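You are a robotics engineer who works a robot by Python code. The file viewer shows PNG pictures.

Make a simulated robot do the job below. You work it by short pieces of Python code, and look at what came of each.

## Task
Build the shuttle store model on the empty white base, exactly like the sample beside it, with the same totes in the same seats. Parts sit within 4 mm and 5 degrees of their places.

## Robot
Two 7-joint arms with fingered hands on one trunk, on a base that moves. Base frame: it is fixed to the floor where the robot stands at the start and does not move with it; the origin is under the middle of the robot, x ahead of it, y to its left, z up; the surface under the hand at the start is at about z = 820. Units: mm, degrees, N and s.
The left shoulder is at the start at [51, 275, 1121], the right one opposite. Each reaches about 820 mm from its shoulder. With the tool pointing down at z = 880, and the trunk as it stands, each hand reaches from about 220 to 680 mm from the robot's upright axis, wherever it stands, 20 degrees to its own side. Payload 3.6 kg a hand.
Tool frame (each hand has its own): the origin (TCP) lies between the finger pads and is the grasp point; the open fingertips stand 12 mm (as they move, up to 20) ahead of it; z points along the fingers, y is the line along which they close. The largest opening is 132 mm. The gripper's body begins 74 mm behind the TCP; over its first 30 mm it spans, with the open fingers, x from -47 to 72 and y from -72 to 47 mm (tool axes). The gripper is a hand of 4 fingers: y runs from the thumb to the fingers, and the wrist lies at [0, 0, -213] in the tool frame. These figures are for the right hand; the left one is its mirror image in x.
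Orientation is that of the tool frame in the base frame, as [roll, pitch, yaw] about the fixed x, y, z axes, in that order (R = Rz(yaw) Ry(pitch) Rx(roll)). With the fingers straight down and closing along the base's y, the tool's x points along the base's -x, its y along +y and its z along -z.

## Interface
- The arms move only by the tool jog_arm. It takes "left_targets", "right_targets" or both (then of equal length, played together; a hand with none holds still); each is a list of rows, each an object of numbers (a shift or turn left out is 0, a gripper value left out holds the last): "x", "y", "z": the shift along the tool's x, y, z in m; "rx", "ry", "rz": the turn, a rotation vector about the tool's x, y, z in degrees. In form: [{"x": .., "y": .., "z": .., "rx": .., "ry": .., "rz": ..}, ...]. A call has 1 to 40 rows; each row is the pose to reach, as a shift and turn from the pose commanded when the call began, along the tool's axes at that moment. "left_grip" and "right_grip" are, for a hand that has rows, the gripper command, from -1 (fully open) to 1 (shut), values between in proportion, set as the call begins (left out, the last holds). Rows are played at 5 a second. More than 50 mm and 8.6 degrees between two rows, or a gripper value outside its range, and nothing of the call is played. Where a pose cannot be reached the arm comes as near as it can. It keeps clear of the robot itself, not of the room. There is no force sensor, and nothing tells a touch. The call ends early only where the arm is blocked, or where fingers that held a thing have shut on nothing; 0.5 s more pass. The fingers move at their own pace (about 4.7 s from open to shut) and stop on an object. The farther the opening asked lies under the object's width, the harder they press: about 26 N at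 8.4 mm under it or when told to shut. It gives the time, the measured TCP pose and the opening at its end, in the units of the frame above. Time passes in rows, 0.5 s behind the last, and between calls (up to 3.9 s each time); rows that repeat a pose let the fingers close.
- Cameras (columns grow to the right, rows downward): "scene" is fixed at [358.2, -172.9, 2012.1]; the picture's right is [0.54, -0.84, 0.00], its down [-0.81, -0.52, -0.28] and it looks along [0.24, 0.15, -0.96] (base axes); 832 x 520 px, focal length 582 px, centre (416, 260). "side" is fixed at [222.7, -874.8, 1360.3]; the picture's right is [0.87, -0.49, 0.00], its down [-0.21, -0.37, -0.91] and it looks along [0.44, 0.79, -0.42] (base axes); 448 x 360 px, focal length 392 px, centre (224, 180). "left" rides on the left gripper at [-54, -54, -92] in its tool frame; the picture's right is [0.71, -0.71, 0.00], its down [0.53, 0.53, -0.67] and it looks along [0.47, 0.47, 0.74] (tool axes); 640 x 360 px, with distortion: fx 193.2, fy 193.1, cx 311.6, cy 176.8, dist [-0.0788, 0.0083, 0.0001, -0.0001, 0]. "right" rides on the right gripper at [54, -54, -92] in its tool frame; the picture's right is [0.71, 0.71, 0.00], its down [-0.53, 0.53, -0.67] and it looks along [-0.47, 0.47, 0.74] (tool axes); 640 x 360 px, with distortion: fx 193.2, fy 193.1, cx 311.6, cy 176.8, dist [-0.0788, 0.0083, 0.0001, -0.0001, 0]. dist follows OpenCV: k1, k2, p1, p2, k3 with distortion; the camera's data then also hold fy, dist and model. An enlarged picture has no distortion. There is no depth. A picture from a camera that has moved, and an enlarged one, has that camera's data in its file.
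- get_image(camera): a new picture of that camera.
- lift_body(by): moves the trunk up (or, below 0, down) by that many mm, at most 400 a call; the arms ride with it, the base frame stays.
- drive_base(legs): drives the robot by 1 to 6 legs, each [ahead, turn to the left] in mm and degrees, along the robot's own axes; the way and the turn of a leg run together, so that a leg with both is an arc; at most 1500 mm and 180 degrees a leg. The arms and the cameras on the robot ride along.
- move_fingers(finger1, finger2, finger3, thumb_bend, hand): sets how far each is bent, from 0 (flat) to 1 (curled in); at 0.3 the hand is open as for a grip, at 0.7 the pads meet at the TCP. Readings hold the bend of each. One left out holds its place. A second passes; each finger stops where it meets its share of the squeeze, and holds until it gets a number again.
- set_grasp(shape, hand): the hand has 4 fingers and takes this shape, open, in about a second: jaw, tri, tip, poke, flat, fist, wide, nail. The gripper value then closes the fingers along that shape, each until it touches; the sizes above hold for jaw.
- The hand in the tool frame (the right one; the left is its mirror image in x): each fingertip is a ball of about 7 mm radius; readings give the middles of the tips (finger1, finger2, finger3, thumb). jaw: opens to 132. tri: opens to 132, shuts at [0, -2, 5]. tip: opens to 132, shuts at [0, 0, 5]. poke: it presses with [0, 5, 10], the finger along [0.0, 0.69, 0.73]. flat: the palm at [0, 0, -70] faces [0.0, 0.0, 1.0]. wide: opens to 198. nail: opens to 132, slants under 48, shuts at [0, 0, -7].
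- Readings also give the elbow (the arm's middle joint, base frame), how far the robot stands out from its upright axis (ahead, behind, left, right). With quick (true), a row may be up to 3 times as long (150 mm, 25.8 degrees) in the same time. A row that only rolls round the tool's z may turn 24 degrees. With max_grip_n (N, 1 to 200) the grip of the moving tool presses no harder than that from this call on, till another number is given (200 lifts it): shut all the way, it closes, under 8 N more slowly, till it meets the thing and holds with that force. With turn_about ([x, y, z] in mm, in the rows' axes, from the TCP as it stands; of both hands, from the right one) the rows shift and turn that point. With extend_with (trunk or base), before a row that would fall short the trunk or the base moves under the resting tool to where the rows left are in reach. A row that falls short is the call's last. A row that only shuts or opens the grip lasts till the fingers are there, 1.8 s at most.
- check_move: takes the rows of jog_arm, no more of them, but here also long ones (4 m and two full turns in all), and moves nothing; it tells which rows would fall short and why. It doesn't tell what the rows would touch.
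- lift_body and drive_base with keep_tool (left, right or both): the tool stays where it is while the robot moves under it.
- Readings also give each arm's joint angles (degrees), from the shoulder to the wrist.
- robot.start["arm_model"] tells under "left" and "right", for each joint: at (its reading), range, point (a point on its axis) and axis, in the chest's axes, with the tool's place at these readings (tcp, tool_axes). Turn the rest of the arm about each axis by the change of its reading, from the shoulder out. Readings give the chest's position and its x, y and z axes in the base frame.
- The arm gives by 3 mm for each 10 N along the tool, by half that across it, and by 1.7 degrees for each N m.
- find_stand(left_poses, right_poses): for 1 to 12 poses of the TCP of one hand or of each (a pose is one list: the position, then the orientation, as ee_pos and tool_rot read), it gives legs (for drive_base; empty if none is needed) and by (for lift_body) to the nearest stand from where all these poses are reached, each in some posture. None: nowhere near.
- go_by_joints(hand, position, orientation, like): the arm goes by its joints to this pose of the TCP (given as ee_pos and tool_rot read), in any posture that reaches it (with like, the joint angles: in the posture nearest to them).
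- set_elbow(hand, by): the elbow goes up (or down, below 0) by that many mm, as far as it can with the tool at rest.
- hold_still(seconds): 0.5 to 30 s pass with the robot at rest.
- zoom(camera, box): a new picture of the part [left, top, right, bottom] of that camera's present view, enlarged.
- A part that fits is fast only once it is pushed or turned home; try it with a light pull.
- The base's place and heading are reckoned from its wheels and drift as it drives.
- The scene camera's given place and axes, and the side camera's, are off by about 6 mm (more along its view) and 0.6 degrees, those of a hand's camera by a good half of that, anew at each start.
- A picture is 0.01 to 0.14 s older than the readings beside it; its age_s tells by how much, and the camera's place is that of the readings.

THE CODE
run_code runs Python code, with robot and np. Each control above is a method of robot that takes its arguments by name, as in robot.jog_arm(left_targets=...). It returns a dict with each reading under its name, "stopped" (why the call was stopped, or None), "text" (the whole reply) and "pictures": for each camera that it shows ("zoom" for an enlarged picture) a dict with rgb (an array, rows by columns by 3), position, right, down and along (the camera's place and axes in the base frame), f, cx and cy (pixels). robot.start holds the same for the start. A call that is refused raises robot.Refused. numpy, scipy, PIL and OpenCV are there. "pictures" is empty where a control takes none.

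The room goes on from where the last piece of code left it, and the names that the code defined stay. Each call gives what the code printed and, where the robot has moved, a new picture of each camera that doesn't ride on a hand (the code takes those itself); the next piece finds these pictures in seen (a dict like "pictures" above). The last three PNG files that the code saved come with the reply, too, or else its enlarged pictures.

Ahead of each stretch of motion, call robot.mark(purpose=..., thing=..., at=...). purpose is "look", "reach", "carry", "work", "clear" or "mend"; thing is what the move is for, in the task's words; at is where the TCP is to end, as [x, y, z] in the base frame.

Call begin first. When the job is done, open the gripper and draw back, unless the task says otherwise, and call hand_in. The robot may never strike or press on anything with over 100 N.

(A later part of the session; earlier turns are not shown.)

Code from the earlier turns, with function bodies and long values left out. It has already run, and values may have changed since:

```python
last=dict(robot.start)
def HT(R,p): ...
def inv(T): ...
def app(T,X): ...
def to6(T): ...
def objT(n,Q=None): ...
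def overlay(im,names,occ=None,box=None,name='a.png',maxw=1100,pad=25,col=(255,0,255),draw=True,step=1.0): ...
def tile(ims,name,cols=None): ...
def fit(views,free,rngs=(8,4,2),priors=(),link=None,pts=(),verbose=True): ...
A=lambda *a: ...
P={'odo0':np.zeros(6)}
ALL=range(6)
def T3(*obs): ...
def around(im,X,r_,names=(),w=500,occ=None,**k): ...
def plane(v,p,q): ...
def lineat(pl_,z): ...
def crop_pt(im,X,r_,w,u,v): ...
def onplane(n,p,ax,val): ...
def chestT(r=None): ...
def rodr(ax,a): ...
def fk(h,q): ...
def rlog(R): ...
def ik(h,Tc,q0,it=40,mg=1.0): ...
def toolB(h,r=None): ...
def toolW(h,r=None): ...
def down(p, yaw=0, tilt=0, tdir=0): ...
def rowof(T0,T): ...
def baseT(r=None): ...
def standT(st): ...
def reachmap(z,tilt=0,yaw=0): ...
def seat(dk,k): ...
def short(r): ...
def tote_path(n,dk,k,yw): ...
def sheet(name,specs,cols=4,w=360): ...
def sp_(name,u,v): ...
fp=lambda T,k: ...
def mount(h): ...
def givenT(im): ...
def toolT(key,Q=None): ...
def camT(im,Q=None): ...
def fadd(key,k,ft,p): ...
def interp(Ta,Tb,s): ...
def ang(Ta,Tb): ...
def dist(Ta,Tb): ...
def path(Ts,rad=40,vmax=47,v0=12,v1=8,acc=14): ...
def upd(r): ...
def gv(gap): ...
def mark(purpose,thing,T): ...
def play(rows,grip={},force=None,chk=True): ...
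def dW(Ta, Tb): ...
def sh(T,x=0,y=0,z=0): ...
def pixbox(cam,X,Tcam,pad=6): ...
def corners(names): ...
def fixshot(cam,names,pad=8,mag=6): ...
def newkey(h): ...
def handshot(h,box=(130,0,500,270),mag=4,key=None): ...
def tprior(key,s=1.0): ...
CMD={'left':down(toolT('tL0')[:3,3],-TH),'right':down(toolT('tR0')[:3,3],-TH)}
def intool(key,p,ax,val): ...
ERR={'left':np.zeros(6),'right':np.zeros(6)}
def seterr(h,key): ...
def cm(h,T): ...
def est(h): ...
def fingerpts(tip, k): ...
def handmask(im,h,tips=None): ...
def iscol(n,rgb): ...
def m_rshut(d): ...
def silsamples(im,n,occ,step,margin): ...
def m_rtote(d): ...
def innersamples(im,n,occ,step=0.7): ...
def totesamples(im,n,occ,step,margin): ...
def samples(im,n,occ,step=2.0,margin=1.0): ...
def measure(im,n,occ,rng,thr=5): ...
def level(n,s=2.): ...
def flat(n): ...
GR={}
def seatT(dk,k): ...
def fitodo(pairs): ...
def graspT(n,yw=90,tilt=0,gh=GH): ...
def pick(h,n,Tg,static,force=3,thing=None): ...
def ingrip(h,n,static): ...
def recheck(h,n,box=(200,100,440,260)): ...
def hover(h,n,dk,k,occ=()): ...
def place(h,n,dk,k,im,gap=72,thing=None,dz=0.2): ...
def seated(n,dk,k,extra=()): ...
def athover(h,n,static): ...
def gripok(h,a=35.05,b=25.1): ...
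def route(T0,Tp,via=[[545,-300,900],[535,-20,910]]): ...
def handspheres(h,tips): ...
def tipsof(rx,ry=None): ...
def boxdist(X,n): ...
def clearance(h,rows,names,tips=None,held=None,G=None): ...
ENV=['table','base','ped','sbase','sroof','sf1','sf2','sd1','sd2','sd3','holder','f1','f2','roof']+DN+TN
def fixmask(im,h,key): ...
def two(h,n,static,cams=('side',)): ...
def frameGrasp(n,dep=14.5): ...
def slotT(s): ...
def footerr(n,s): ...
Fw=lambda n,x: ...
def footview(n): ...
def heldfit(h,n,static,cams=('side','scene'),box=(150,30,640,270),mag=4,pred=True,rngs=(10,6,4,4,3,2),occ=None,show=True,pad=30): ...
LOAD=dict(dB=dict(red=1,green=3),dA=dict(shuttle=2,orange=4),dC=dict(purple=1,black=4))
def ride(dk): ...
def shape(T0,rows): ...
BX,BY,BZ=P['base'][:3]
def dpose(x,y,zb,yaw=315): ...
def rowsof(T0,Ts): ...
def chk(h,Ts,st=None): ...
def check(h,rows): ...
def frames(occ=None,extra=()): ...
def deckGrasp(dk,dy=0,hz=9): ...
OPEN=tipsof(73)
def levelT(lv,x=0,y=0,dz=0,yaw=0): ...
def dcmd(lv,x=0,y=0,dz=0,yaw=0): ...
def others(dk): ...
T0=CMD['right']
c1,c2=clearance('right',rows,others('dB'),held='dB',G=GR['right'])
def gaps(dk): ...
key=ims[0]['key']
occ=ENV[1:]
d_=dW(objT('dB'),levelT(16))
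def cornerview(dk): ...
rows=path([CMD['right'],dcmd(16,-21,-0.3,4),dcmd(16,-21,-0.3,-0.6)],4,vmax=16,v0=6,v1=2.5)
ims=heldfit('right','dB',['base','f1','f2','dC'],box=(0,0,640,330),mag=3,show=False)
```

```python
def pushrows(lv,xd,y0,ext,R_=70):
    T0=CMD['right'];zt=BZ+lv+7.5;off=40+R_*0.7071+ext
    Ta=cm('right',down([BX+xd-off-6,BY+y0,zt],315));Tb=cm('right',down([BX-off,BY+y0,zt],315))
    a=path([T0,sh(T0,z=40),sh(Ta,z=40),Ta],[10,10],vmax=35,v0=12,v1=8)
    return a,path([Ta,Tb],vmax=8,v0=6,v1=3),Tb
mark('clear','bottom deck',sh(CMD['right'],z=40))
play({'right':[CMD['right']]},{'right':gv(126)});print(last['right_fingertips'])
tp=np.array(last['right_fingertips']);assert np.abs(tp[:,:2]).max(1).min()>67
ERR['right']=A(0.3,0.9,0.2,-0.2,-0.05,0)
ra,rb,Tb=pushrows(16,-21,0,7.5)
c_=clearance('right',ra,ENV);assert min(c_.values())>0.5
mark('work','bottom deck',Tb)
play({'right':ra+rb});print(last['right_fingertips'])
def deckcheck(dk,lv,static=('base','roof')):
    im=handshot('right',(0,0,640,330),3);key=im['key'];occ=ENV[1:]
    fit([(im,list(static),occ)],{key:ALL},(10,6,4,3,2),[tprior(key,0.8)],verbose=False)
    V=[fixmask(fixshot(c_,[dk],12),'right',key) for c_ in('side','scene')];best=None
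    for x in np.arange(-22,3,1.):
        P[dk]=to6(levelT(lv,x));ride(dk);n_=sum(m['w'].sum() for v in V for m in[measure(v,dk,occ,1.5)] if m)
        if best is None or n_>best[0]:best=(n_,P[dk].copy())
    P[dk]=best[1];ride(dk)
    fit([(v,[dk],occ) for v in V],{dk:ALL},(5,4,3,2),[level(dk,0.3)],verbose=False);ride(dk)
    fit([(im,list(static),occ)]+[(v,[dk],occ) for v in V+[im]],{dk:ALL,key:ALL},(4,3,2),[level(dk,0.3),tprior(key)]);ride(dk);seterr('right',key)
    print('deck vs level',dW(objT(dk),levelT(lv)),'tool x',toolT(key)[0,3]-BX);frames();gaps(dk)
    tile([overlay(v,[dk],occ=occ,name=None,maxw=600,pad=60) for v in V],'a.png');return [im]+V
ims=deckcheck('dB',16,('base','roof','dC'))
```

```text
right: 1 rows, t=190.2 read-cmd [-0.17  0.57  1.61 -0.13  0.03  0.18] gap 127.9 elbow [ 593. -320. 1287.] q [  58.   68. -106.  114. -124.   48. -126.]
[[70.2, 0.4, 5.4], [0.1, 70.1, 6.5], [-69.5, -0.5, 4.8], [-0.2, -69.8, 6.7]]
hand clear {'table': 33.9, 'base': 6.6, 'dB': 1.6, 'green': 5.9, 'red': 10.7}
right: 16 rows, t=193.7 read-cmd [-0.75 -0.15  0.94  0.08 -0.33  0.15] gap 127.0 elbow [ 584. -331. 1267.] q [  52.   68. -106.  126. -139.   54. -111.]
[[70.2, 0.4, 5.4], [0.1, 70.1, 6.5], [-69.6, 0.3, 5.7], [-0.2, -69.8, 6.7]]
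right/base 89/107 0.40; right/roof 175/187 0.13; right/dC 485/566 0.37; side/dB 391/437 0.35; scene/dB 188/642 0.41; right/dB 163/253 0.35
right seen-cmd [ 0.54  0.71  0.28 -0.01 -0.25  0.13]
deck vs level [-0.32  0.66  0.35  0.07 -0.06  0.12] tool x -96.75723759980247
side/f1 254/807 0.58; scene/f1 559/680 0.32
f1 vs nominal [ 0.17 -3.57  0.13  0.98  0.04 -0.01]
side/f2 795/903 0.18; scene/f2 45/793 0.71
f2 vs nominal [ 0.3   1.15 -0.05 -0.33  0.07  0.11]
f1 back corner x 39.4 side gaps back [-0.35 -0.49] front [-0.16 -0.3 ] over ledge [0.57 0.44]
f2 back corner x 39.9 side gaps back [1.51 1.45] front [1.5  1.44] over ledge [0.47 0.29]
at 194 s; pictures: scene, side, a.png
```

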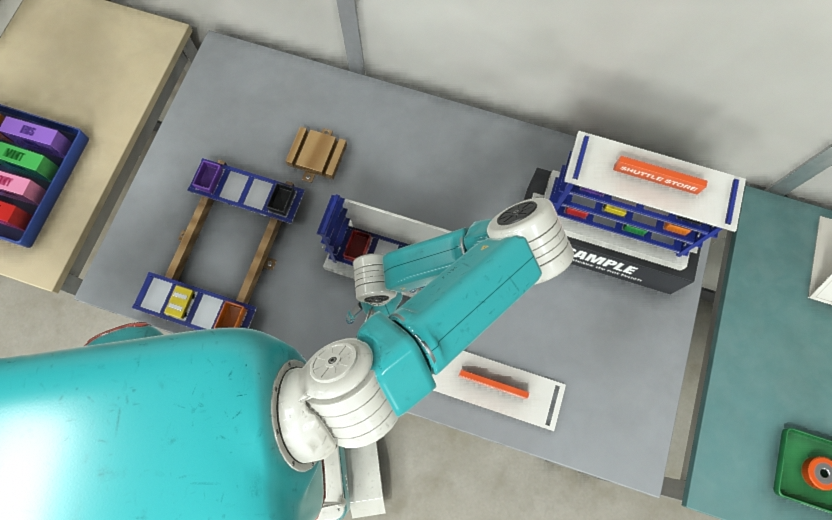

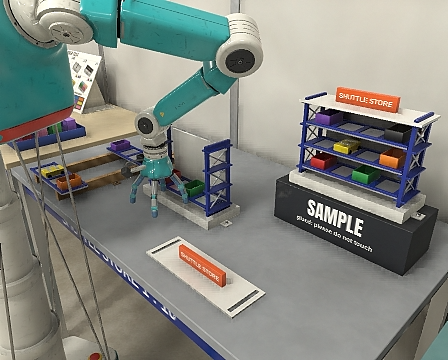

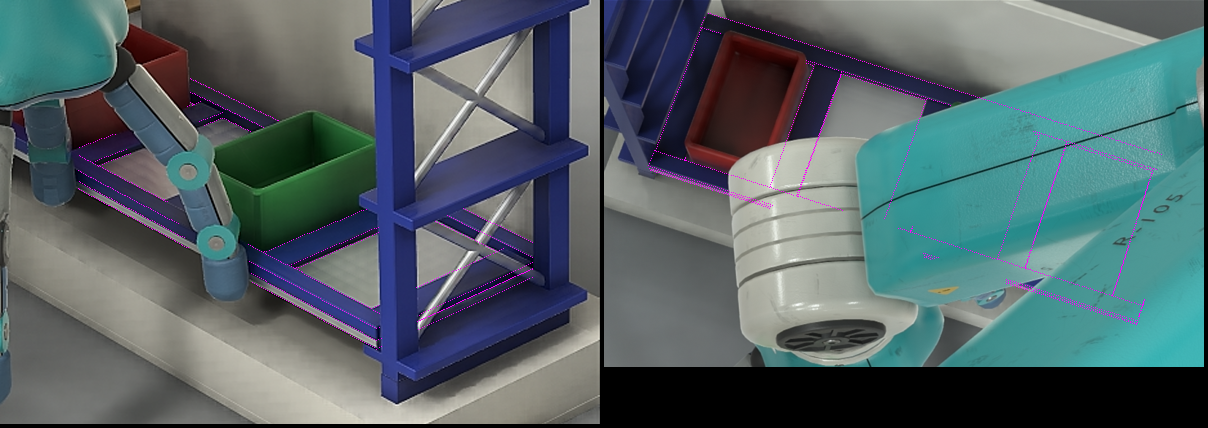

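```python
def todeck(dk,dy,via,static,thing):
    ERR['right']=A(0,0.3,1.0,0.1,0.05,-0.1)
    Tg=deckGrasp(dk,dy,5.8);Tc=cm('right',Tg);T0=CMD['right'];R0=Tc[:3,:3]
    rows=path([T0]+[HT(R0,v) for v in via]+[sh(Tc,z=52),sh(Tc,z=38)],[15]+[60]*(len(via)-1)+[14])
    c_=clearance('right',rows[1:],ENV,tips=OPEN);assert min(c_.values())>1
    t_=check('right',rows+[Tc]);assert 'every' in t_,t_
    mark('reach',thing,Tg)
    play({'right':rows[:3]},chk=False) if False else None
    play({'right':rows},force=30)
    im=handshot('right',(0,0,640,280),3)
    fit([(im,static+[dk],ENV[1:])],{im['key']:ALL},(12,8,5,3,2),[tprior(im['key'])]);seterr('right',im['key'])
    return Tg,im
Tg,iR=todeck('dA',-3,[[492,-112,880],[470,40,912]],['base','dC'],'middle deck')
overlay(iR,['base','dA','dC'],occ=ENV,name='a.png',box=[0,0,9999,9999],maxw=1000)
frames()
```

```text
hand clear {'base': 23.1, 'f1': 27.6, 'dA': 25.2, 'dB': 16.7, 'green': 25.4, 'red': 25.8, 'orange': 17.5, 'shuttle': 19.9}
right: 16 rows, t=197.2 read-cmd [ 0.43  1.09  0.25 -0.04  0.05  0.09] gap 127.0 elbow [ 531.    0. 1188.] q [  64.    3.  -91.   86. -118.   76.  -99.]
right/base 226/303 0.28; right/dC 83/119 0.54; right/dA 361/475 0.31
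right seen-cmd [ 0.49  0.06  0.35 -0.02  0.1   0.16]
a.png origin 0 0 scale 0.462
side/f1 718/807 0.23; scene/f1 296/679 0.24
f1 vs nominal [ 0.32 -3.62  0.02  1.    0.07  0.09]
side/f2 804/903 0.23; scene/f2 410/791 0.33
f2 vs nominal [ 0.25  0.83 -0.04 -0.23  0.05  0.02]
at 197 s; pictures: scene, side, a.png
```

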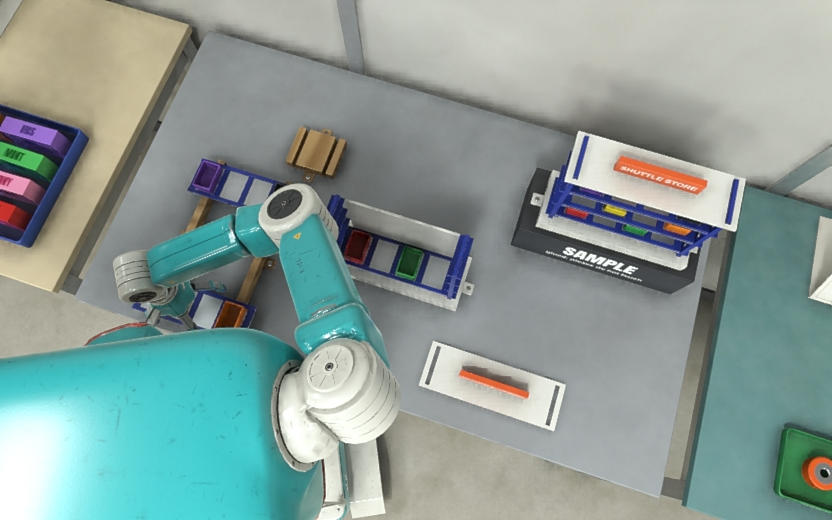

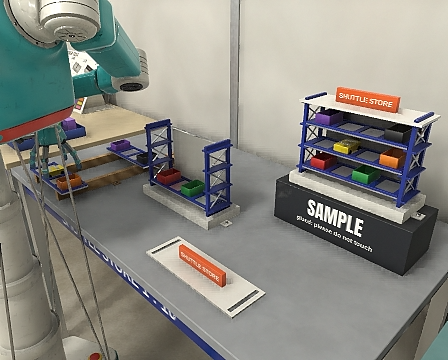

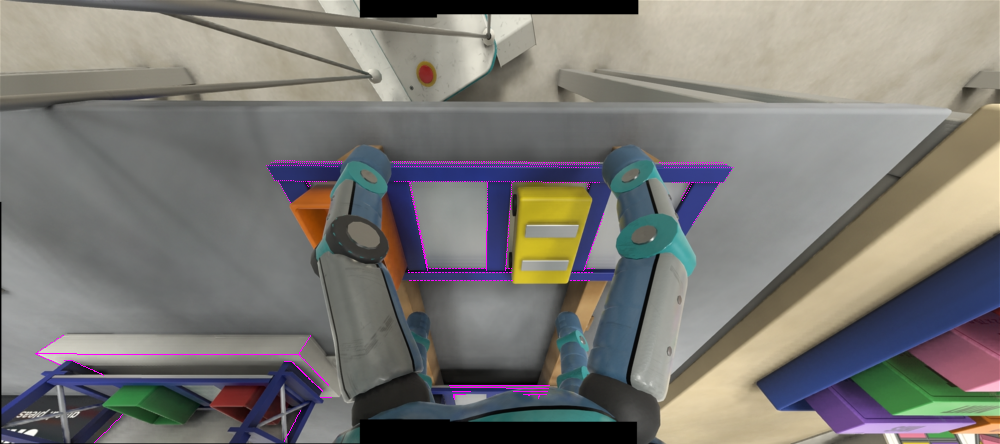

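```python
def takedeck(dk,Tg,static):
    Tc=cm('right',Tg);c_=clearance('right',[sh(Tg,z=36),Tg],ENV)
    play({'right':path([CMD['right'],Tc],v0=8,v1=6)},{'right':-1})
    play({'right':[Tc]},{'right':1},force=8);tp=np.array(last['right_fingertips']);print(tp.tolist())
    ims=heldfit('right',dk,static,pred=False,box=(0,0,640,270),mag=3,show=False)
    rr=np.abs(tp[:,:2]).max(1);assert rr.min()>59.5 and rr.max()<66 and 4.5<GR['right'][2,3]<8.2
    return ims
ims=takedeck('dA',Tg,['base','dC'])
ERR['right']=A(0.3,0.8,-0.1,-0.15,-0.05,-0.1)
T0=CMD['right']
rows=path([T0,sh(T0,z=22),dcmd(16,-125,200,15),dcmd(71,-112,0,4,-2.5),dcmd(71,-90,-3,6,-2.5)],[15,60,18],vmax=32,v0=4,v1=5)
c1,c2=clearance('right',rows[2:],others('dA'),held='dA',G=GR['right']);assert min(c1.values())>2 and min(c2.values())>3
mark('carry','middle deck',levelT(71,-21)@inv(GR['right']))
play({'right':rows});print(last['right_fingertips'])
ims=heldfit('right','dA',['base','f1','f2','roof','dC'],box=(0,0,640,330),mag=3,show=False)
print('deck vs level',dW(objT('dA'),levelT(71)));gaps('dA');cornerview('dA')
```

```text
hand clear {'table': 21.7, 'dA': 0.5, 'orange': 11.0, 'shuttle': 7.1}
right: 5 rows, t=198.5 read-cmd [ 0.09  2.5   0.5  -0.09  0.03  0.35] gap 132.4 elbow [ 516.    2. 1171.] q [  62.    1.  -94.   80. -120.   72. -101.]
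right: 1 rows, t=200.2 read-cmd [-0.19  1.74  0.6  -0.23  0.03 -0.15] gap 113.7 elbow [ 516.    2. 1171.] q [  62.    1.  -94.   79. -120.   72. -101.]
[[63.5, 0.2, 4.9], [-0.3, 61.1, 5.2], [-61.6, 0.0, 6.2], [0.0, -63.7, 6.0]]
right/base 277/337 0.17; right/dA 252/423 0.52; side/dA 349/452 0.29; scene/dA 205/564 0.35
right seen-cmd [ 0.59  0.49  0.41 -0.28  0.12 -0.11]
dA [389.7  239.59 850.84   0.06   0.21  -0.17] in tool [   1.67    1.59    5.66 -179.68   -0.2   134.87]
hand clear {'table': 38.0, 'base': 39.8, 'f1': 25.1, 'dB': 35.6, 'green': 30.5, 'red': 36.9}
load clear {'f1': 7.8, 'f2': 15.9, 'green': 38.2, 'red': 36.1}
right: 24 rows, t=205.5 read-cmd [-0.62  0.98  1.42  0.11  0.21  0.02] gap 114.0 elbow [ 577. -355. 1314.] q [  57.   76. -103.  135. -131.   58. -112.]
[[63.3, -0.9, 5.8], [-0.3, 61.1, 5.2], [-61.6, 0.0, 6.2], [0.0, -63.7, 6.0]]
right/base 1/19 1.29; right/f1 201/240 0.48; right/f2 139/199 0.49; right/roof 259/306 0.17; right/dC 606/661 0.25; right/dA 260/421 0.62; side/dA 436/511 0.28; scene/dA 231/677 0.28
right seen-cmd [ 0.26 -0.33  0.4  -0.02  0.17 -0.  ]
dA [ 519.1  -123.96  923.64    0.55    0.06   -2.49] in tool [   1.64    1.42    5.62 -179.26   -0.04  134.92]
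change in hand [-0.1  -0.14  0.03  0.42 -0.16 -0.05]
deck vs level [-90.18  -4.18   6.53   0.55   0.05  -2.45]
f1 back corner x -45.3 side gaps back [5.32 5.25] front [1.77 1.71] over ledge [7.81 7.75]
f2 back corner x -55.5 side gaps back [-5.19 -5.31] front [-1.75 -1.87] over ledge [5.42 5.45]
at 206 s; pictures: scene, side, a.png
```

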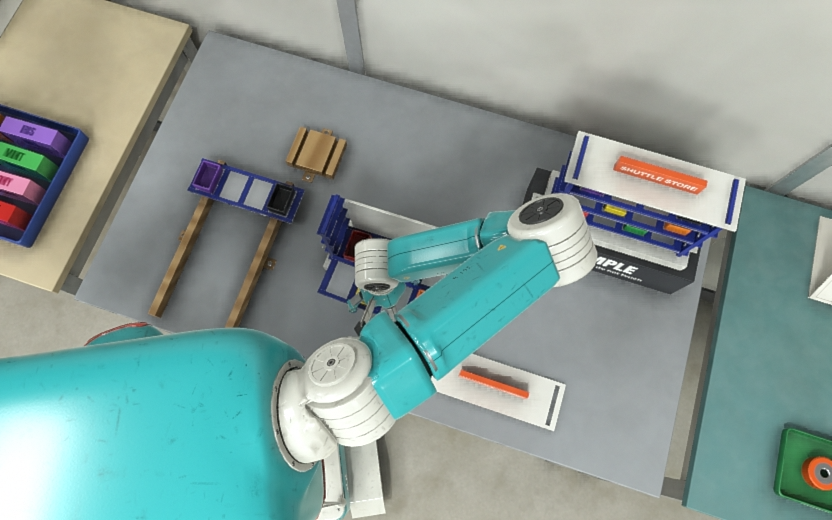

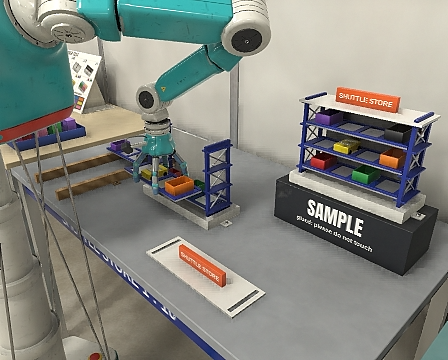

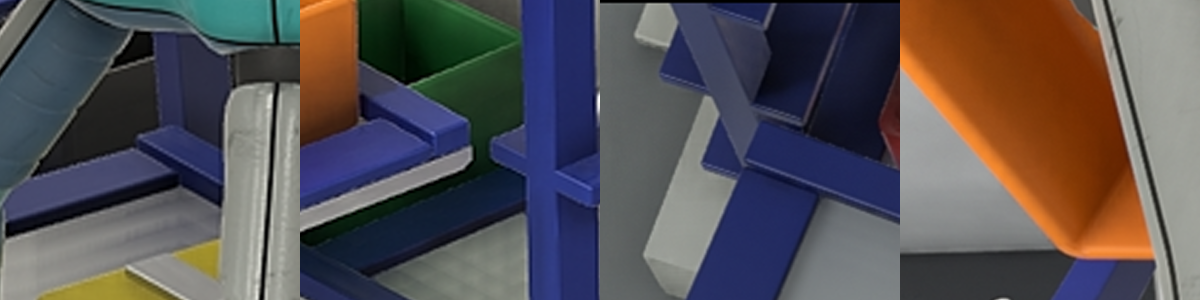

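```python
mark('work','middle deck',levelT(71,-21)@inv(GR['right']))
rows=path([CMD['right'],dcmd(71,-79.3,-1.3,5.5,-2.5),dcmd(71,-79,2.9,5,-2.5)],1.5,vmax=5,v0=4,v1=2)
play({'right':rows})
def lookdeck(dk,lv,static=('base','roof','dC','f1','f2')):
    P[dk]=to6(est('right')@GR['right']);ride(dk);frames()
    ims=heldfit('right',dk,[s for s in static if s!=dk],box=(0,0,640,330),mag=3,show=False)
    print('deck vs level',dW(objT(dk),levelT(lv)));return ims,gaps(dk)
ims,g_=lookdeck('dA',71);cornerview('dA')
```

```text
right: 5 rows, t=207.0 read-cmd [-0.92  0.82  0.44  0.15  0.06  0.17] gap 113.2 elbow [ 586. -344. 1308.] q [  58.   74. -103.  133. -129.   58. -114.]
side/f1 199/673 0.64; scene/f1 499/626 0.33
f1 vs nominal [ 0.34  2.05  0.03 -0.6   0.09 -0.  ]
side/f2 807/903 0.20; scene/f2 39/789 0.80
f2 vs nominal [ 0.27  1.62 -0.05 -0.45  0.07  0.11]
right/base 2/33 1.28; right/roof 238/305 0.17; right/dC 576/627 0.29; right/f1 203/244 0.40; right/f2 179/252 0.47; right/dA 239/421 0.42; side/dA 441/511 0.24; scene/dA 244/675 0.36
right seen-cmd [-0.05  0.6   0.25  0.04  0.14 -0.02]
dA [ 530.02 -115.93  922.06   -0.01   -0.04   -2.5 ] in tool [   1.57    1.43    5.53 -179.33   -0.02  134.86]
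change in hand [ 0.06 -0.04  0.09 -0.07 -0.01  0.05]
deck vs level [-79.25   3.85   4.95  -0.01  -0.04  -2.46]
f1 back corner x -34.3 side gaps back [-0.11 -0.02] front [-3.54 -3.45] over ledge [4.93 4.79]
f2 back corner x -44.6 side gaps back [2.56 2.49] front [6.15 6.09] over ledge [5.12 5.  ]
at 207 s; pictures: scene, side, a.png
```

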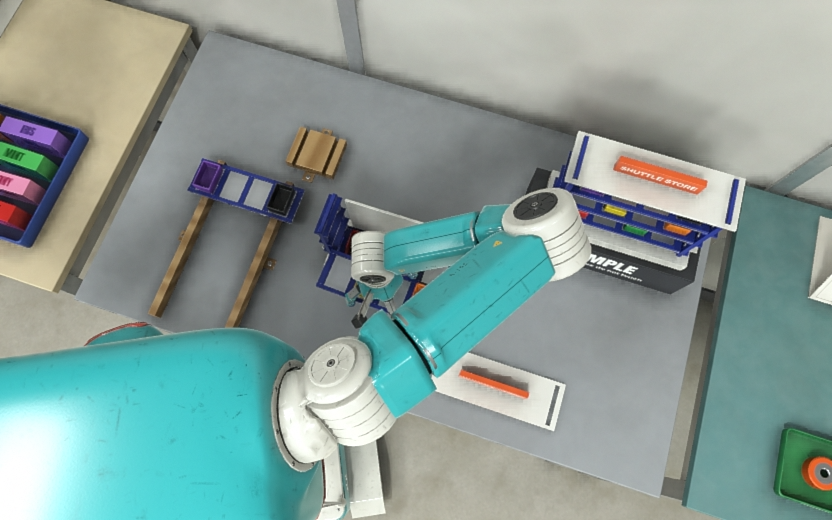

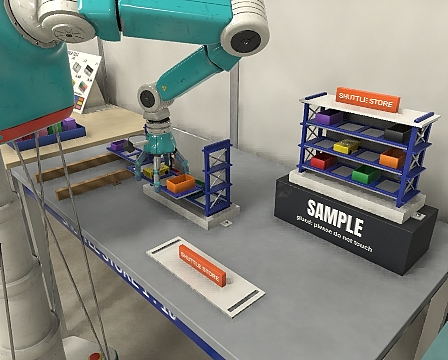

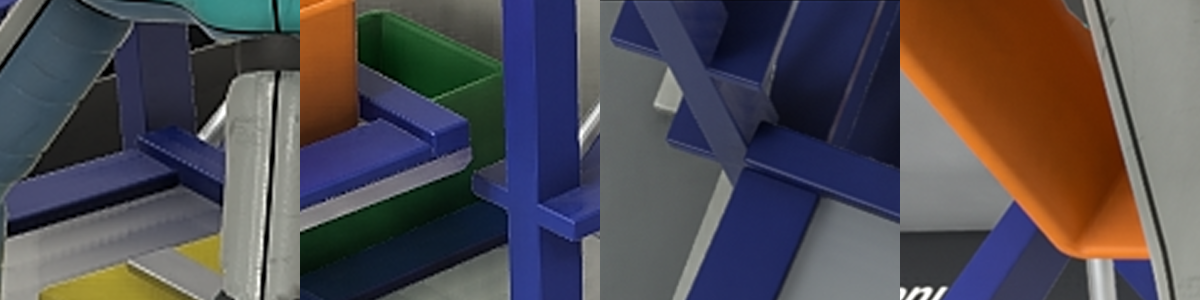

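```python
play({'right':path([CMD['right'],dcmd(71,-73.5,1.5,5,0)],vmax=5,v0=4,v1=3)})
ims,g_=lookdeck('dA',71)
d_=dW(objT('dA'),levelT(71));assert d_[0]>-75.5 and abs(d_[5])<0.7
rows=path([CMD['right'],dcmd(71,-55,-1.3,5),dcmd(71,-21,-0.3,4),dcmd(71,-21,-0.3,-0.4)],4,vmax=14,v0=6,v1=2.5)
c_=clearance('right',[levelT(71,-21)@inv(GR['right'])]*2,others('dA'),tips=tipsof(70))
play({'right':rows})
ims,g_=lookdeck('dA',71,('base','dC','f1','f2'));cornerview('dA')
```

```text
right: 5 rows, t=208.5 read-cmd [-1.27  0.34 -0.71  0.15  0.31  0.01] gap 112.7 elbow [ 583. -347. 1315.] q [  59.   75. -103.  132. -127.   57. -118.]
side/f1 220/678 0.52; scene/f1 493/621 0.32
f1 vs nominal [ 0.26  1.12 -0.02 -0.35  0.06 -0.02]
side/f2 813/903 0.22; scene/f2 31/774 0.81
f2 vs nominal [ 0.19  1.24 -0.02 -0.36  0.05  0.12]
right/base 17/36 0.56; right/roof 172/221 0.17; right/dC 581/624 0.31; right/f1 167/237 0.50; right/f2 190/275 0.51; right/dA 231/419 0.41; side/dA 443/516 0.28; scene/dA 251/679 0.37
right seen-cmd [ 0.31  0.84 -0.45  0.01  0.29 -0.03]
dA [ 536.13 -117.97  921.53   -0.13    0.03   -0.05] in tool [   1.58    1.45    5.4  -179.42    0.1   134.86]
change in hand [ 0.01  0.02  0.13 -0.1  -0.12  0.01]
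deck vs level [-73.14   1.81   4.42  -0.13   0.03  -0.  ]
f1 back corner x -33.3 side gaps back [-0.32 -0.29] front [-0.3  -0.27] over ledge [4.18 4.13]
f2 back corner x -33.2 side gaps back [2.29 2.26] front [2.46 2.43] over ledge [4.81 4.79]
hand clear {'base': 6.0, 'dA': -8.4, 'dB': 39.8, 'green': 21.2, 'red': 25.3}
right: 9 rows, t=210.8 read-cmd [-0.62  1.57  1.62  0.16 -0.09  0.01] gap 113.7 elbow [ 588. -341. 1326.] q [  62.   75. -104.  123. -119.   53. -128.]
side/f1 436/677 0.28; scene/f1 462/571 0.32
f1 vs nominal [ 0.24 -0.3  -0.04  0.06  0.04 -0.06]
side/f2 779/875 0.27; scene/f2 43/769 0.46
f2 vs nominal [ 0.12  0.16 -0.04 -0.06  0.02  0.14]
right/base 208/250 0.22; right/dC 428/506 0.33; right/f1 212/350 0.56; right/f2 187/328 0.80; right/dA 241/422 0.58; side/dA 399/492 0.40; scene/dA 275/594 0.35
right seen-cmd [ 0.44  1.43  0.47  0.06 -0.09  0.  ]
dA [ 588.41 -119.44  917.58   -0.05   -0.24   -0.07] in tool [   1.62    1.45    5.46 -179.53   -0.05  134.91]
change in hand [-0.03  0.03 -0.05 -0.11  0.14 -0.06]
deck vs level [-20.86   0.34   0.47  -0.05  -0.24  -0.02]
f1 back corner x 19.0 side gaps back [0.51 0.49] front [0.56 0.54] over ledge [0.69 0.3 ]
f2 back corner x 19.0 side gaps back [1.22 1.22] front [1.44 1.44] over ledge [0.9  0.54]
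at 211 s; pictures: scene, side, a.png
```

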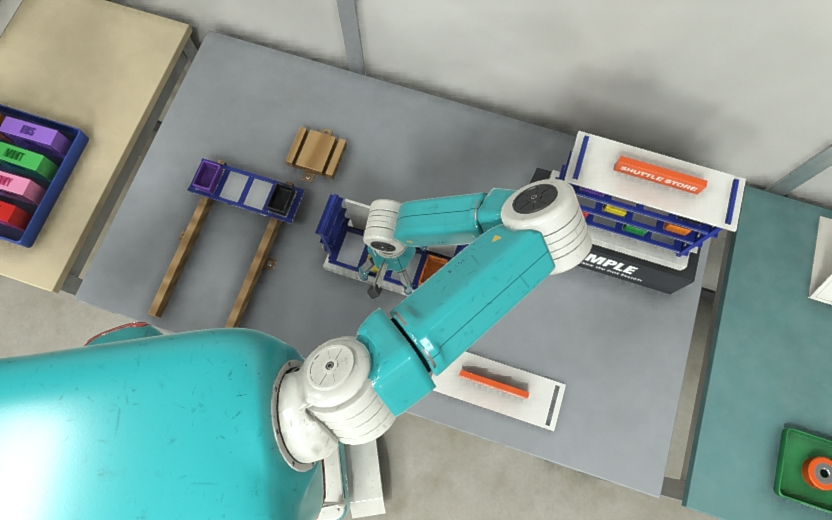

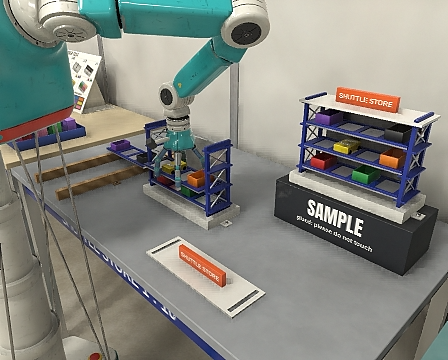

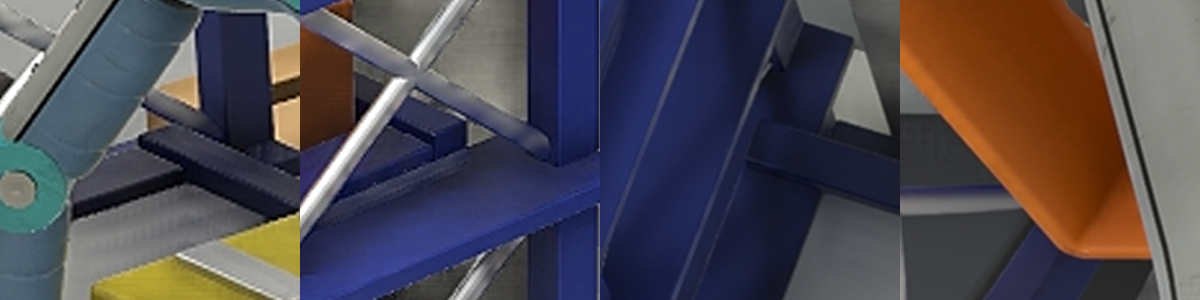

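```python
mark('clear','middle deck',sh(CMD['right'],z=40))
ERR['right']=A(0.4,0.8,0.2,0,-0.1,0.05)
ra,rb,Tb=pushrows(71,-21,0,7.4);Tb=sh(Tb,y=-0.8);rb=path([ra[-1],Tb],vmax=8,v0=6,v1=3)
t_=check('right',ra+rb);print(t_);assert 'every' in t_
play({'right':[CMD['right']]},{'right':gv(126)});print(last['right_fingertips'])
tp=np.array(last['right_fingertips']);assert np.abs(tp[:,:2]).max(1).min()>67
c_=clearance('right',ra,ENV);assert min(c_.values())>0.3
mark('work','middle deck',Tb)
play({'right':ra+rb});print(last['right_fingertips'],last['chest position'])
ims=deckcheck('dA',71,('base','roof','dC'))
```

```text
every row is in reach
right: 1 rows, t=212.1 read-cmd [-0.96  1.45  1.22  0.16 -0.09  0.01] gap 128.1 elbow [ 585. -341. 1321.] q [  62.   75. -104.  123. -119.   53. -128.]
[[69.9, 0.1, 6.1], [-0.1, 70.0, 6.1], [-69.1, 0.0, 5.2], [0.5, -69.5, 6.0]]
hand clear {'base': 6.3, 'dA': 1.8, 'green': 30.3, 'red': 32.9, 'orange': 9.1, 'shuttle': 8.8}
right: 16 rows, t=215.7 read-cmd [ 0.75  0.81  0.14  0.07 -0.17 -0.3 ] gap 127.5 elbow [ 582. -343. 1308.] q [  59.   74. -107.  135. -134.   58. -111.]
[[69.9, 0.1, 6.1], [0.4, 69.8, 5.0], [-69.4, 0.2, 6.0], [0.5, -69.5, 6.0]] [146.7, 93.6, 1330.8]
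right/base 70/89 0.41; right/roof 230/323 0.14; right/dC 626/674 0.25; side/dA 317/386 0.37; scene/dA 237/647 0.32; right/dA 172/220 0.31
right seen-cmd [ 0.56  0.57 -0.23 -0.08 -0.28 -0.14]
deck vs level [-0.25  0.62  0.28  0.01  0.01 -0.34] tool x -96.73515802647842
side/f1 255/692 0.64; scene/f1 515/596 0.30
f1 vs nominal [ 0.44 -0.36  0.01  0.09  0.11 -0.05]
side/f2 778/872 0.26; scene/f2 54/772 0.66
f2 vs nominal [ 0.25  1.82  0.03 -0.54  0.05  0.13]
f1 back corner x 40.3 side gaps back [0.42 0.41] front [0.02 0.  ] over ledge [0.45 0.31]
f2 back corner x 38.9 side gaps back [0.6  0.52] front [1.25 1.17] over ledge [0.4  0.35]
at 216 s; pictures: scene, side, a.png
```

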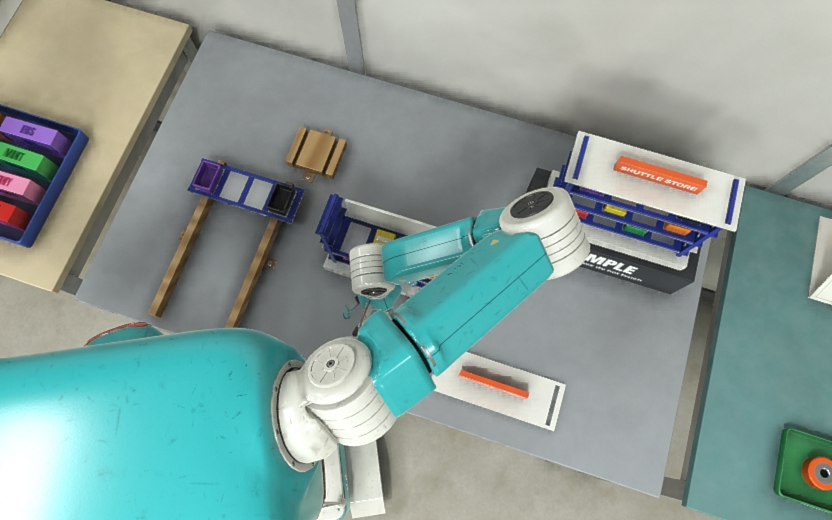

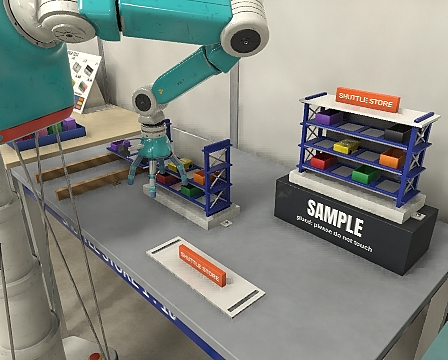

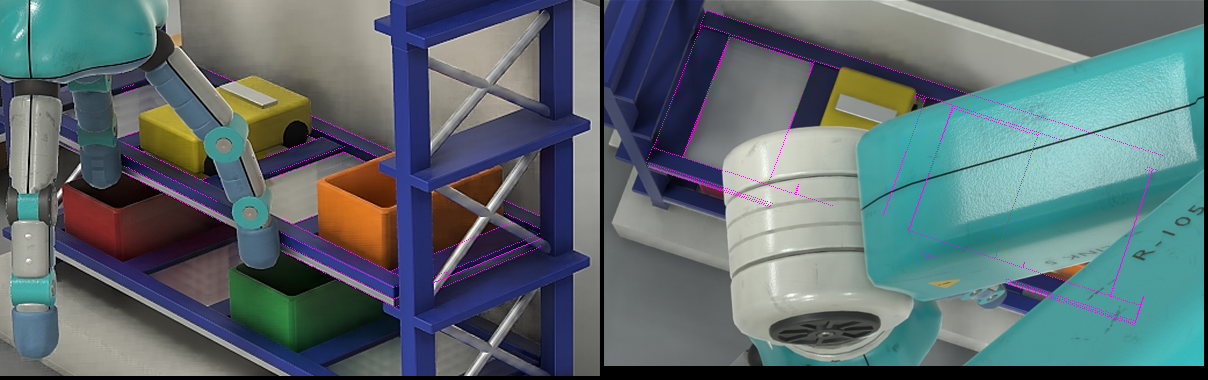

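```python
Tg,iR=todeck('dC',0,[[492,-112,930],[488,120,920]],['base'],'top deck')
print(last['chest position'])
overlay(iR,['base','dC'],occ=ENV,name='a.png',box=[0,0,9999,9999],maxw=900)
a_,b_=frames()
def nominal(n):
    if n in('f1','f2'):return slotT(1 if n=='f1' else -1)
    LV=dict(dB=16,dA=71,dC=126)
    if n in LV:return levelT(LV[n],dz=0.3)
    if n=='roof':return objT('base')@HT(np.eye(3),[0,0,179])
    for dk in LOAD:
        if n in LOAD[dk]:return objT('base')@HT(np.eye(3),[0,84-56*(LOAD[dk][n]-1),LV[dk]+4])
for n in('dA','shuttle','orange'):
    p0=P[n].copy();fit([(v,[n],ENV[1:]) for v in(a_,b_)],{n:ALL},(5,4,3,2),[(n,p0,[3]*6)],verbose=False);print(n,dW(objT(n),nominal(n)))
```

```text
hand clear {'f1': 20.4, 'dA': 16.7, 'dC': 25.2, 'purple': 20.3, 'red': 39.4, 'orange': 34.3, 'black': 18.8, 'shuttle': 30.2}
right: 17 rows, t=219.5 read-cmd [-0.41  1.32  1.55  0.1  -0.09 -0.19] gap 127.5 elbow [ 557.   -2. 1226.] q [  71.    8.  -87.   40.  -96.   67. -151.]
right/base 153/176 0.15; right/dC 414/590 0.33
right seen-cmd [ 0.08  1.87  2.21  0.07 -0.14 -0.17]
[146.9, 93.9, 1331.1]
a.png origin 0 0 scale 0.416
side/f1 594/691 0.18; scene/f1 93/595 0.51
f1 vs nominal [ 0.41 -0.59 -0.    0.15  0.1   0.1 ]
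side/f2 760/872 0.27; scene/f2 441/771 0.34
f2 vs nominal [ 0.37  1.91 -0.08 -0.56  0.08  0.03]
dA [-0.3   0.31  0.16  0.01 -0.11 -0.32]
shuttle [ 0.19  0.89  0.43 -0.49  0.28  0.24]
orange [ 0.53  2.    0.42  0.33 -0.67 -0.52]
at 220 s; pictures: scene, side, a.png
```

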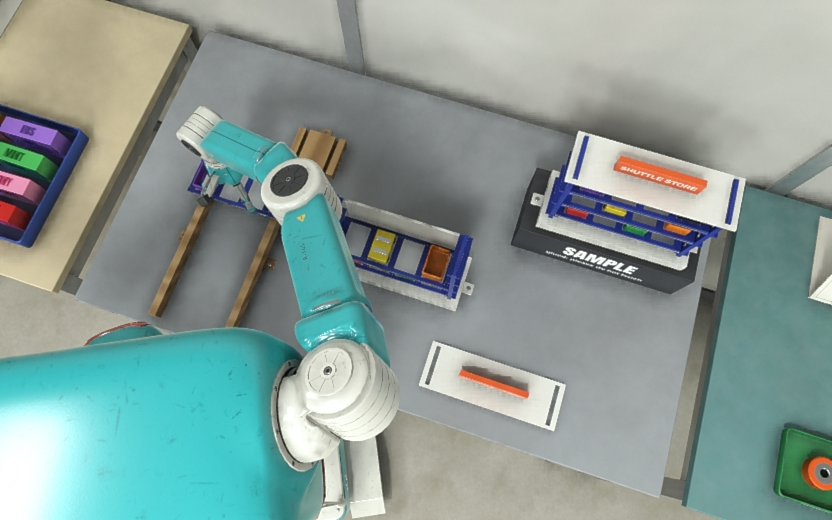

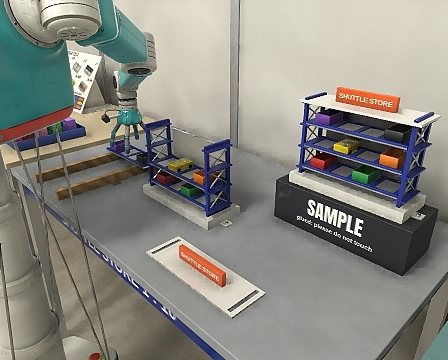

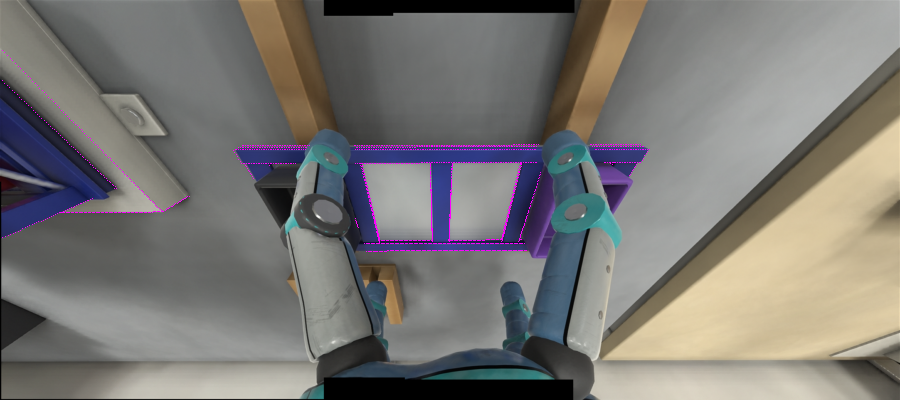

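```python
GR['right']=inv(Tg)@objT('dC')
def route3(T0): return path([T0,sh(T0,z=22),dcmd(16,-110,300,25),dcmd(71,-108,70,15,2.5),dcmd(126,-102,4,6,2.5),dcmd(126,-90,2,6,2.5)],[15,70,40,10],vmax=32,v0=4,v1=5)
t_=check('right',[Tg]+route3(Tg)+[dcmd(126,-21)]);print(t_);assert 'every' in t_
ims=takedeck('dC',Tg,['base'])
ERR['right']=A(0.3,0.5,0,0,0.1,0)
rows=route3(CMD['right'])
c1,c2=clearance('right',rows[2:],others('dC'),held='dC',G=GR['right']);assert min(c1.values())>2 and min(c2.values())>3
mark('carry','top deck',levelT(126,-21)@inv(GR['right']))
play({'right':rows});print(last['right_fingertips'])
ims,g_=lookdeck('dC',126,('base','roof','f1','f2'));cornerview('dC')
```

```text
every row is in reach
hand clear {'table': 22.3, 'dC': 0.5, 'purple': 15.2, 'black': 14.8}
right: 5 rows, t=221.0 read-cmd [ 1.84  1.23  1.66 -0.07 -0.14 -0.26] gap 131.8 elbow [ 519.   24. 1203.] q [  67.   -1.  -86.   22.  -95.   63. -161.]
right: 1 rows, t=222.3 read-cmd [ 1.75  1.26  1.66 -0.07 -0.14 -0.26] gap 115.2 elbow [ 519.   24. 1203.] q [  67.   -2.  -86.   22.  -95.   63. -161.]
[[63.9, 0.8, 6.1], [0.5, 62.5, 6.4], [-60.8, -0.4, 5.4], [1.0, -64.3, 6.3]]
right/base 78/102 0.11; right/dC 233/401 0.42; side/dC 332/359 0.26; scene/dC 178/532 0.43
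right seen-cmd [ 0.11  1.84  1.56 -0.01 -0.11 -0.13]
dC [659.55 239.83 850.45  -0.08  -0.31  -0.2 ] in tool [  0.12   0.15   5.34 179.99   0.34 135.19]
hand clear {'table': 35.1, 'f1': 14.9, 'dA': 15.5, 'red': 35.5, 'orange': 35.6, 'shuttle': 24.2}
load clear {'f1': 16.3, 'f2': 6.7, 'dA': 23.8, 'dB': 38.5, 'red': 38.4, 'orange': 31.8, 'shuttle': 35.6}
right: 27 rows, t=228.2 read-cmd [ 0.34  0.04  1.45 -0.15  0.04 -0.09] gap 114.0 elbow [ 579. -358. 1354.] q [  68.   80. -105.  142. -122.   60. -118.]
[[63.9, 0.8, 6.1], [0.5, 62.5, 6.4], [-61.7, -0.3, 6.3], [-0.3, -62.8, 5.9]]
side/f1 213/534 0.40; scene/f1 440/513 0.27
f1 vs nominal [ 0.39 -0.46  0.05  0.11  0.1  -0.06]
side/f2 780/872 0.25; scene/f2 50/770 0.70
f2 vs nominal [ 0.49  2.05 -0.12 -0.6   0.11  0.14]
right/roof 290/368 0.27; right/f1 99/146 0.16; right/f2 211/305 0.35; right/dC 209/400 0.75; side/dC 439/516 0.34; scene/dC 205/626 0.24
right seen-cmd [ 0.64  0.4   0.29 -0.2   0.05  0.04]
dC [ 519.22 -117.93  979.04    0.12    0.01    2.56] in tool [   0.36   -0.19    4.71 -179.68    0.29  135.12]
change in hand [-0.41 -0.08  0.64  0.32  0.05  0.07]
deck vs level [-90.05   1.86   6.93   0.12   0.01   2.61]
f1 back corner x -55.8 side gaps back [-2.77 -2.77] front [0.95 0.96] over ledge [7.14 7.02]
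f2 back corner x -45.0 side gaps back [3.39 3.28] front [-0.05 -0.15] over ledge [6.88 6.7 ]
at 228 s; pictures: scene, side, a.png
```

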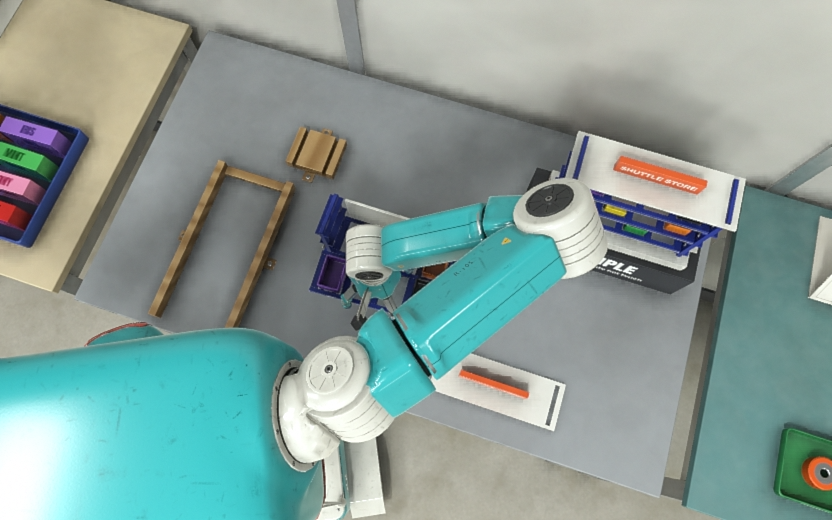

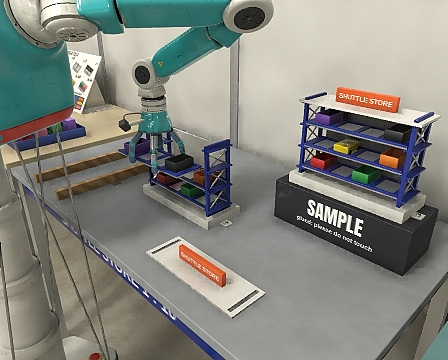

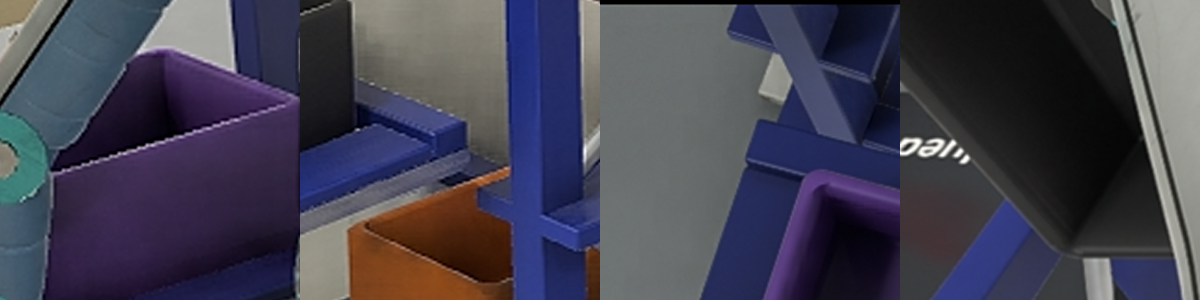

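```python
mark('work','top deck',levelT(126,-21)@inv(GR['right']))
rows=path([CMD['right'],dcmd(126,-79.3,0.8,5.5,2.5),dcmd(126,-79,-2.9,5,2.5)],1.5,vmax=5,v0=4,v1=2)
play({'right':rows})
ims,g_=lookdeck('dC',126,('base','roof','f1','f2'));cornerview('dC')
```

```text
right: 5 rows, t=229.7 read-cmd [-0.23  1.26  0.38 -0.02  0.05  0.02] gap 113.5 elbow [ 574. -360. 1360.] q [  68.   81. -105.  140. -121.   59. -121.]
side/f1 182/517 0.41; scene/f1 439/493 0.28
f1 vs nominal [ 0.5  -1.39 -0.    0.37  0.12 -0.05]
side/f2 779/870 0.32; scene/f2 41/737 0.94
f2 vs nominal [ 0.51  1.08 -0.1  -0.32  0.11  0.14]
right/base 29/29 0.61; right/roof 241/323 0.17; right/f1 140/205 0.23; right/f2 213/304 0.37; right/dC 213/400 0.71; side/dC 438/514 0.35; scene/dC 229/667 0.38
right seen-cmd [ 0.36  1.08  0.21 -0.1   0.15  0.06]
dC [ 530.06 -122.    976.96    0.27   -0.15    2.6 ] in tool [   0.26   -0.19    4.78 -179.51    0.53  134.99]
change in hand [ 0.07 -0.06 -0.07  0.17 -0.24  0.12]
deck vs level [-79.22  -2.22   4.85   0.27  -0.15   2.65]
f1 back corner x -45.2 side gaps back [0.58 0.56] front [4.34 4.32] over ledge [5.56 5.2 ]
f2 back corner x -34.1 side gaps back [ 0.05 -0.04] front [-3.44 -3.53] over ledge [4.56 4.18]
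at 230 s; pictures: scene, side, a.png
```

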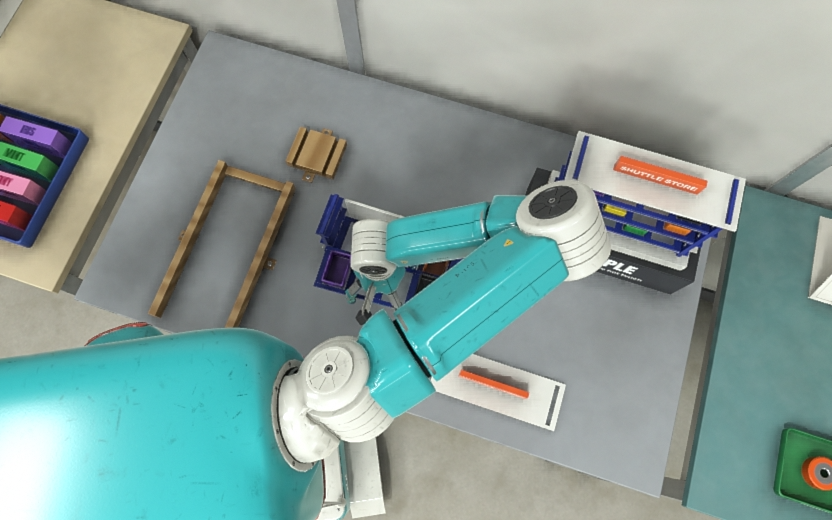

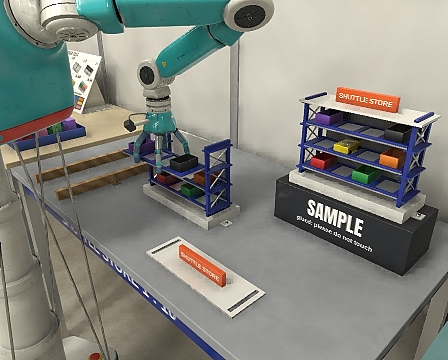

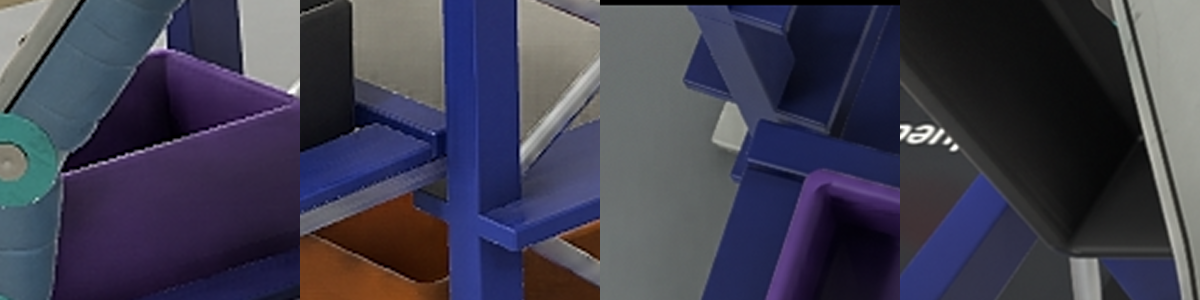

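```python
T0=CMD['right']
play({'right':[sh(T0,y=-0.8),sh(T0,y=-2),sh(T0,y=-3)]})
ims,g_=lookdeck('dC',126,('base','roof','f1','f2'));cornerview('dC')
```

```text
right: 3 rows, t=230.8 read-cmd [-0.89  0.71  1.08 -0.02  0.05  0.02] gap 113.2 elbow [ 572. -361. 1360.] q [  68.   82. -106.  140. -121.   59. -121.]
side/f1 181/517 0.44; scene/f1 424/489 0.31
f1 vs nominal [ 0.54 -4.49 -0.08  1.25  0.13 -0.03]
side/f2 775/863 0.27; scene/f2 38/516 0.75
f2 vs nominal [ 0.62 -2.18 -0.19  0.61  0.13  0.23]
right/base 27/29 0.82; right/roof 248/337 0.24; right/f1 135/202 0.27; right/f2 207/300 0.40; right/dC 213/400 0.75; side/dC 438/513 0.34; scene/dC 220/661 0.39
right seen-cmd [ 0.04  1.07  0.93 -0.1   0.18  0.08]
dC [ 529.72 -124.99  977.8     0.26   -0.02    2.63] in tool [   0.28   -0.19    4.66 -179.53    0.44  134.98]
change in hand [-0.01  0.01  0.12 -0.02  0.1   0.01]
deck vs level [-79.56  -5.21   5.69   0.26  -0.02   2.68]
f1 back corner x -45.6 side gaps back [1.33 1.18] front [5.11 4.96] over ledge [6.44 6.31]
f2 back corner x -34.5 side gaps back [-0.57 -0.52] front [-3.99 -3.94] over ledge [5.33 5.15]
at 231 s; pictures: scene, side, a.png
```

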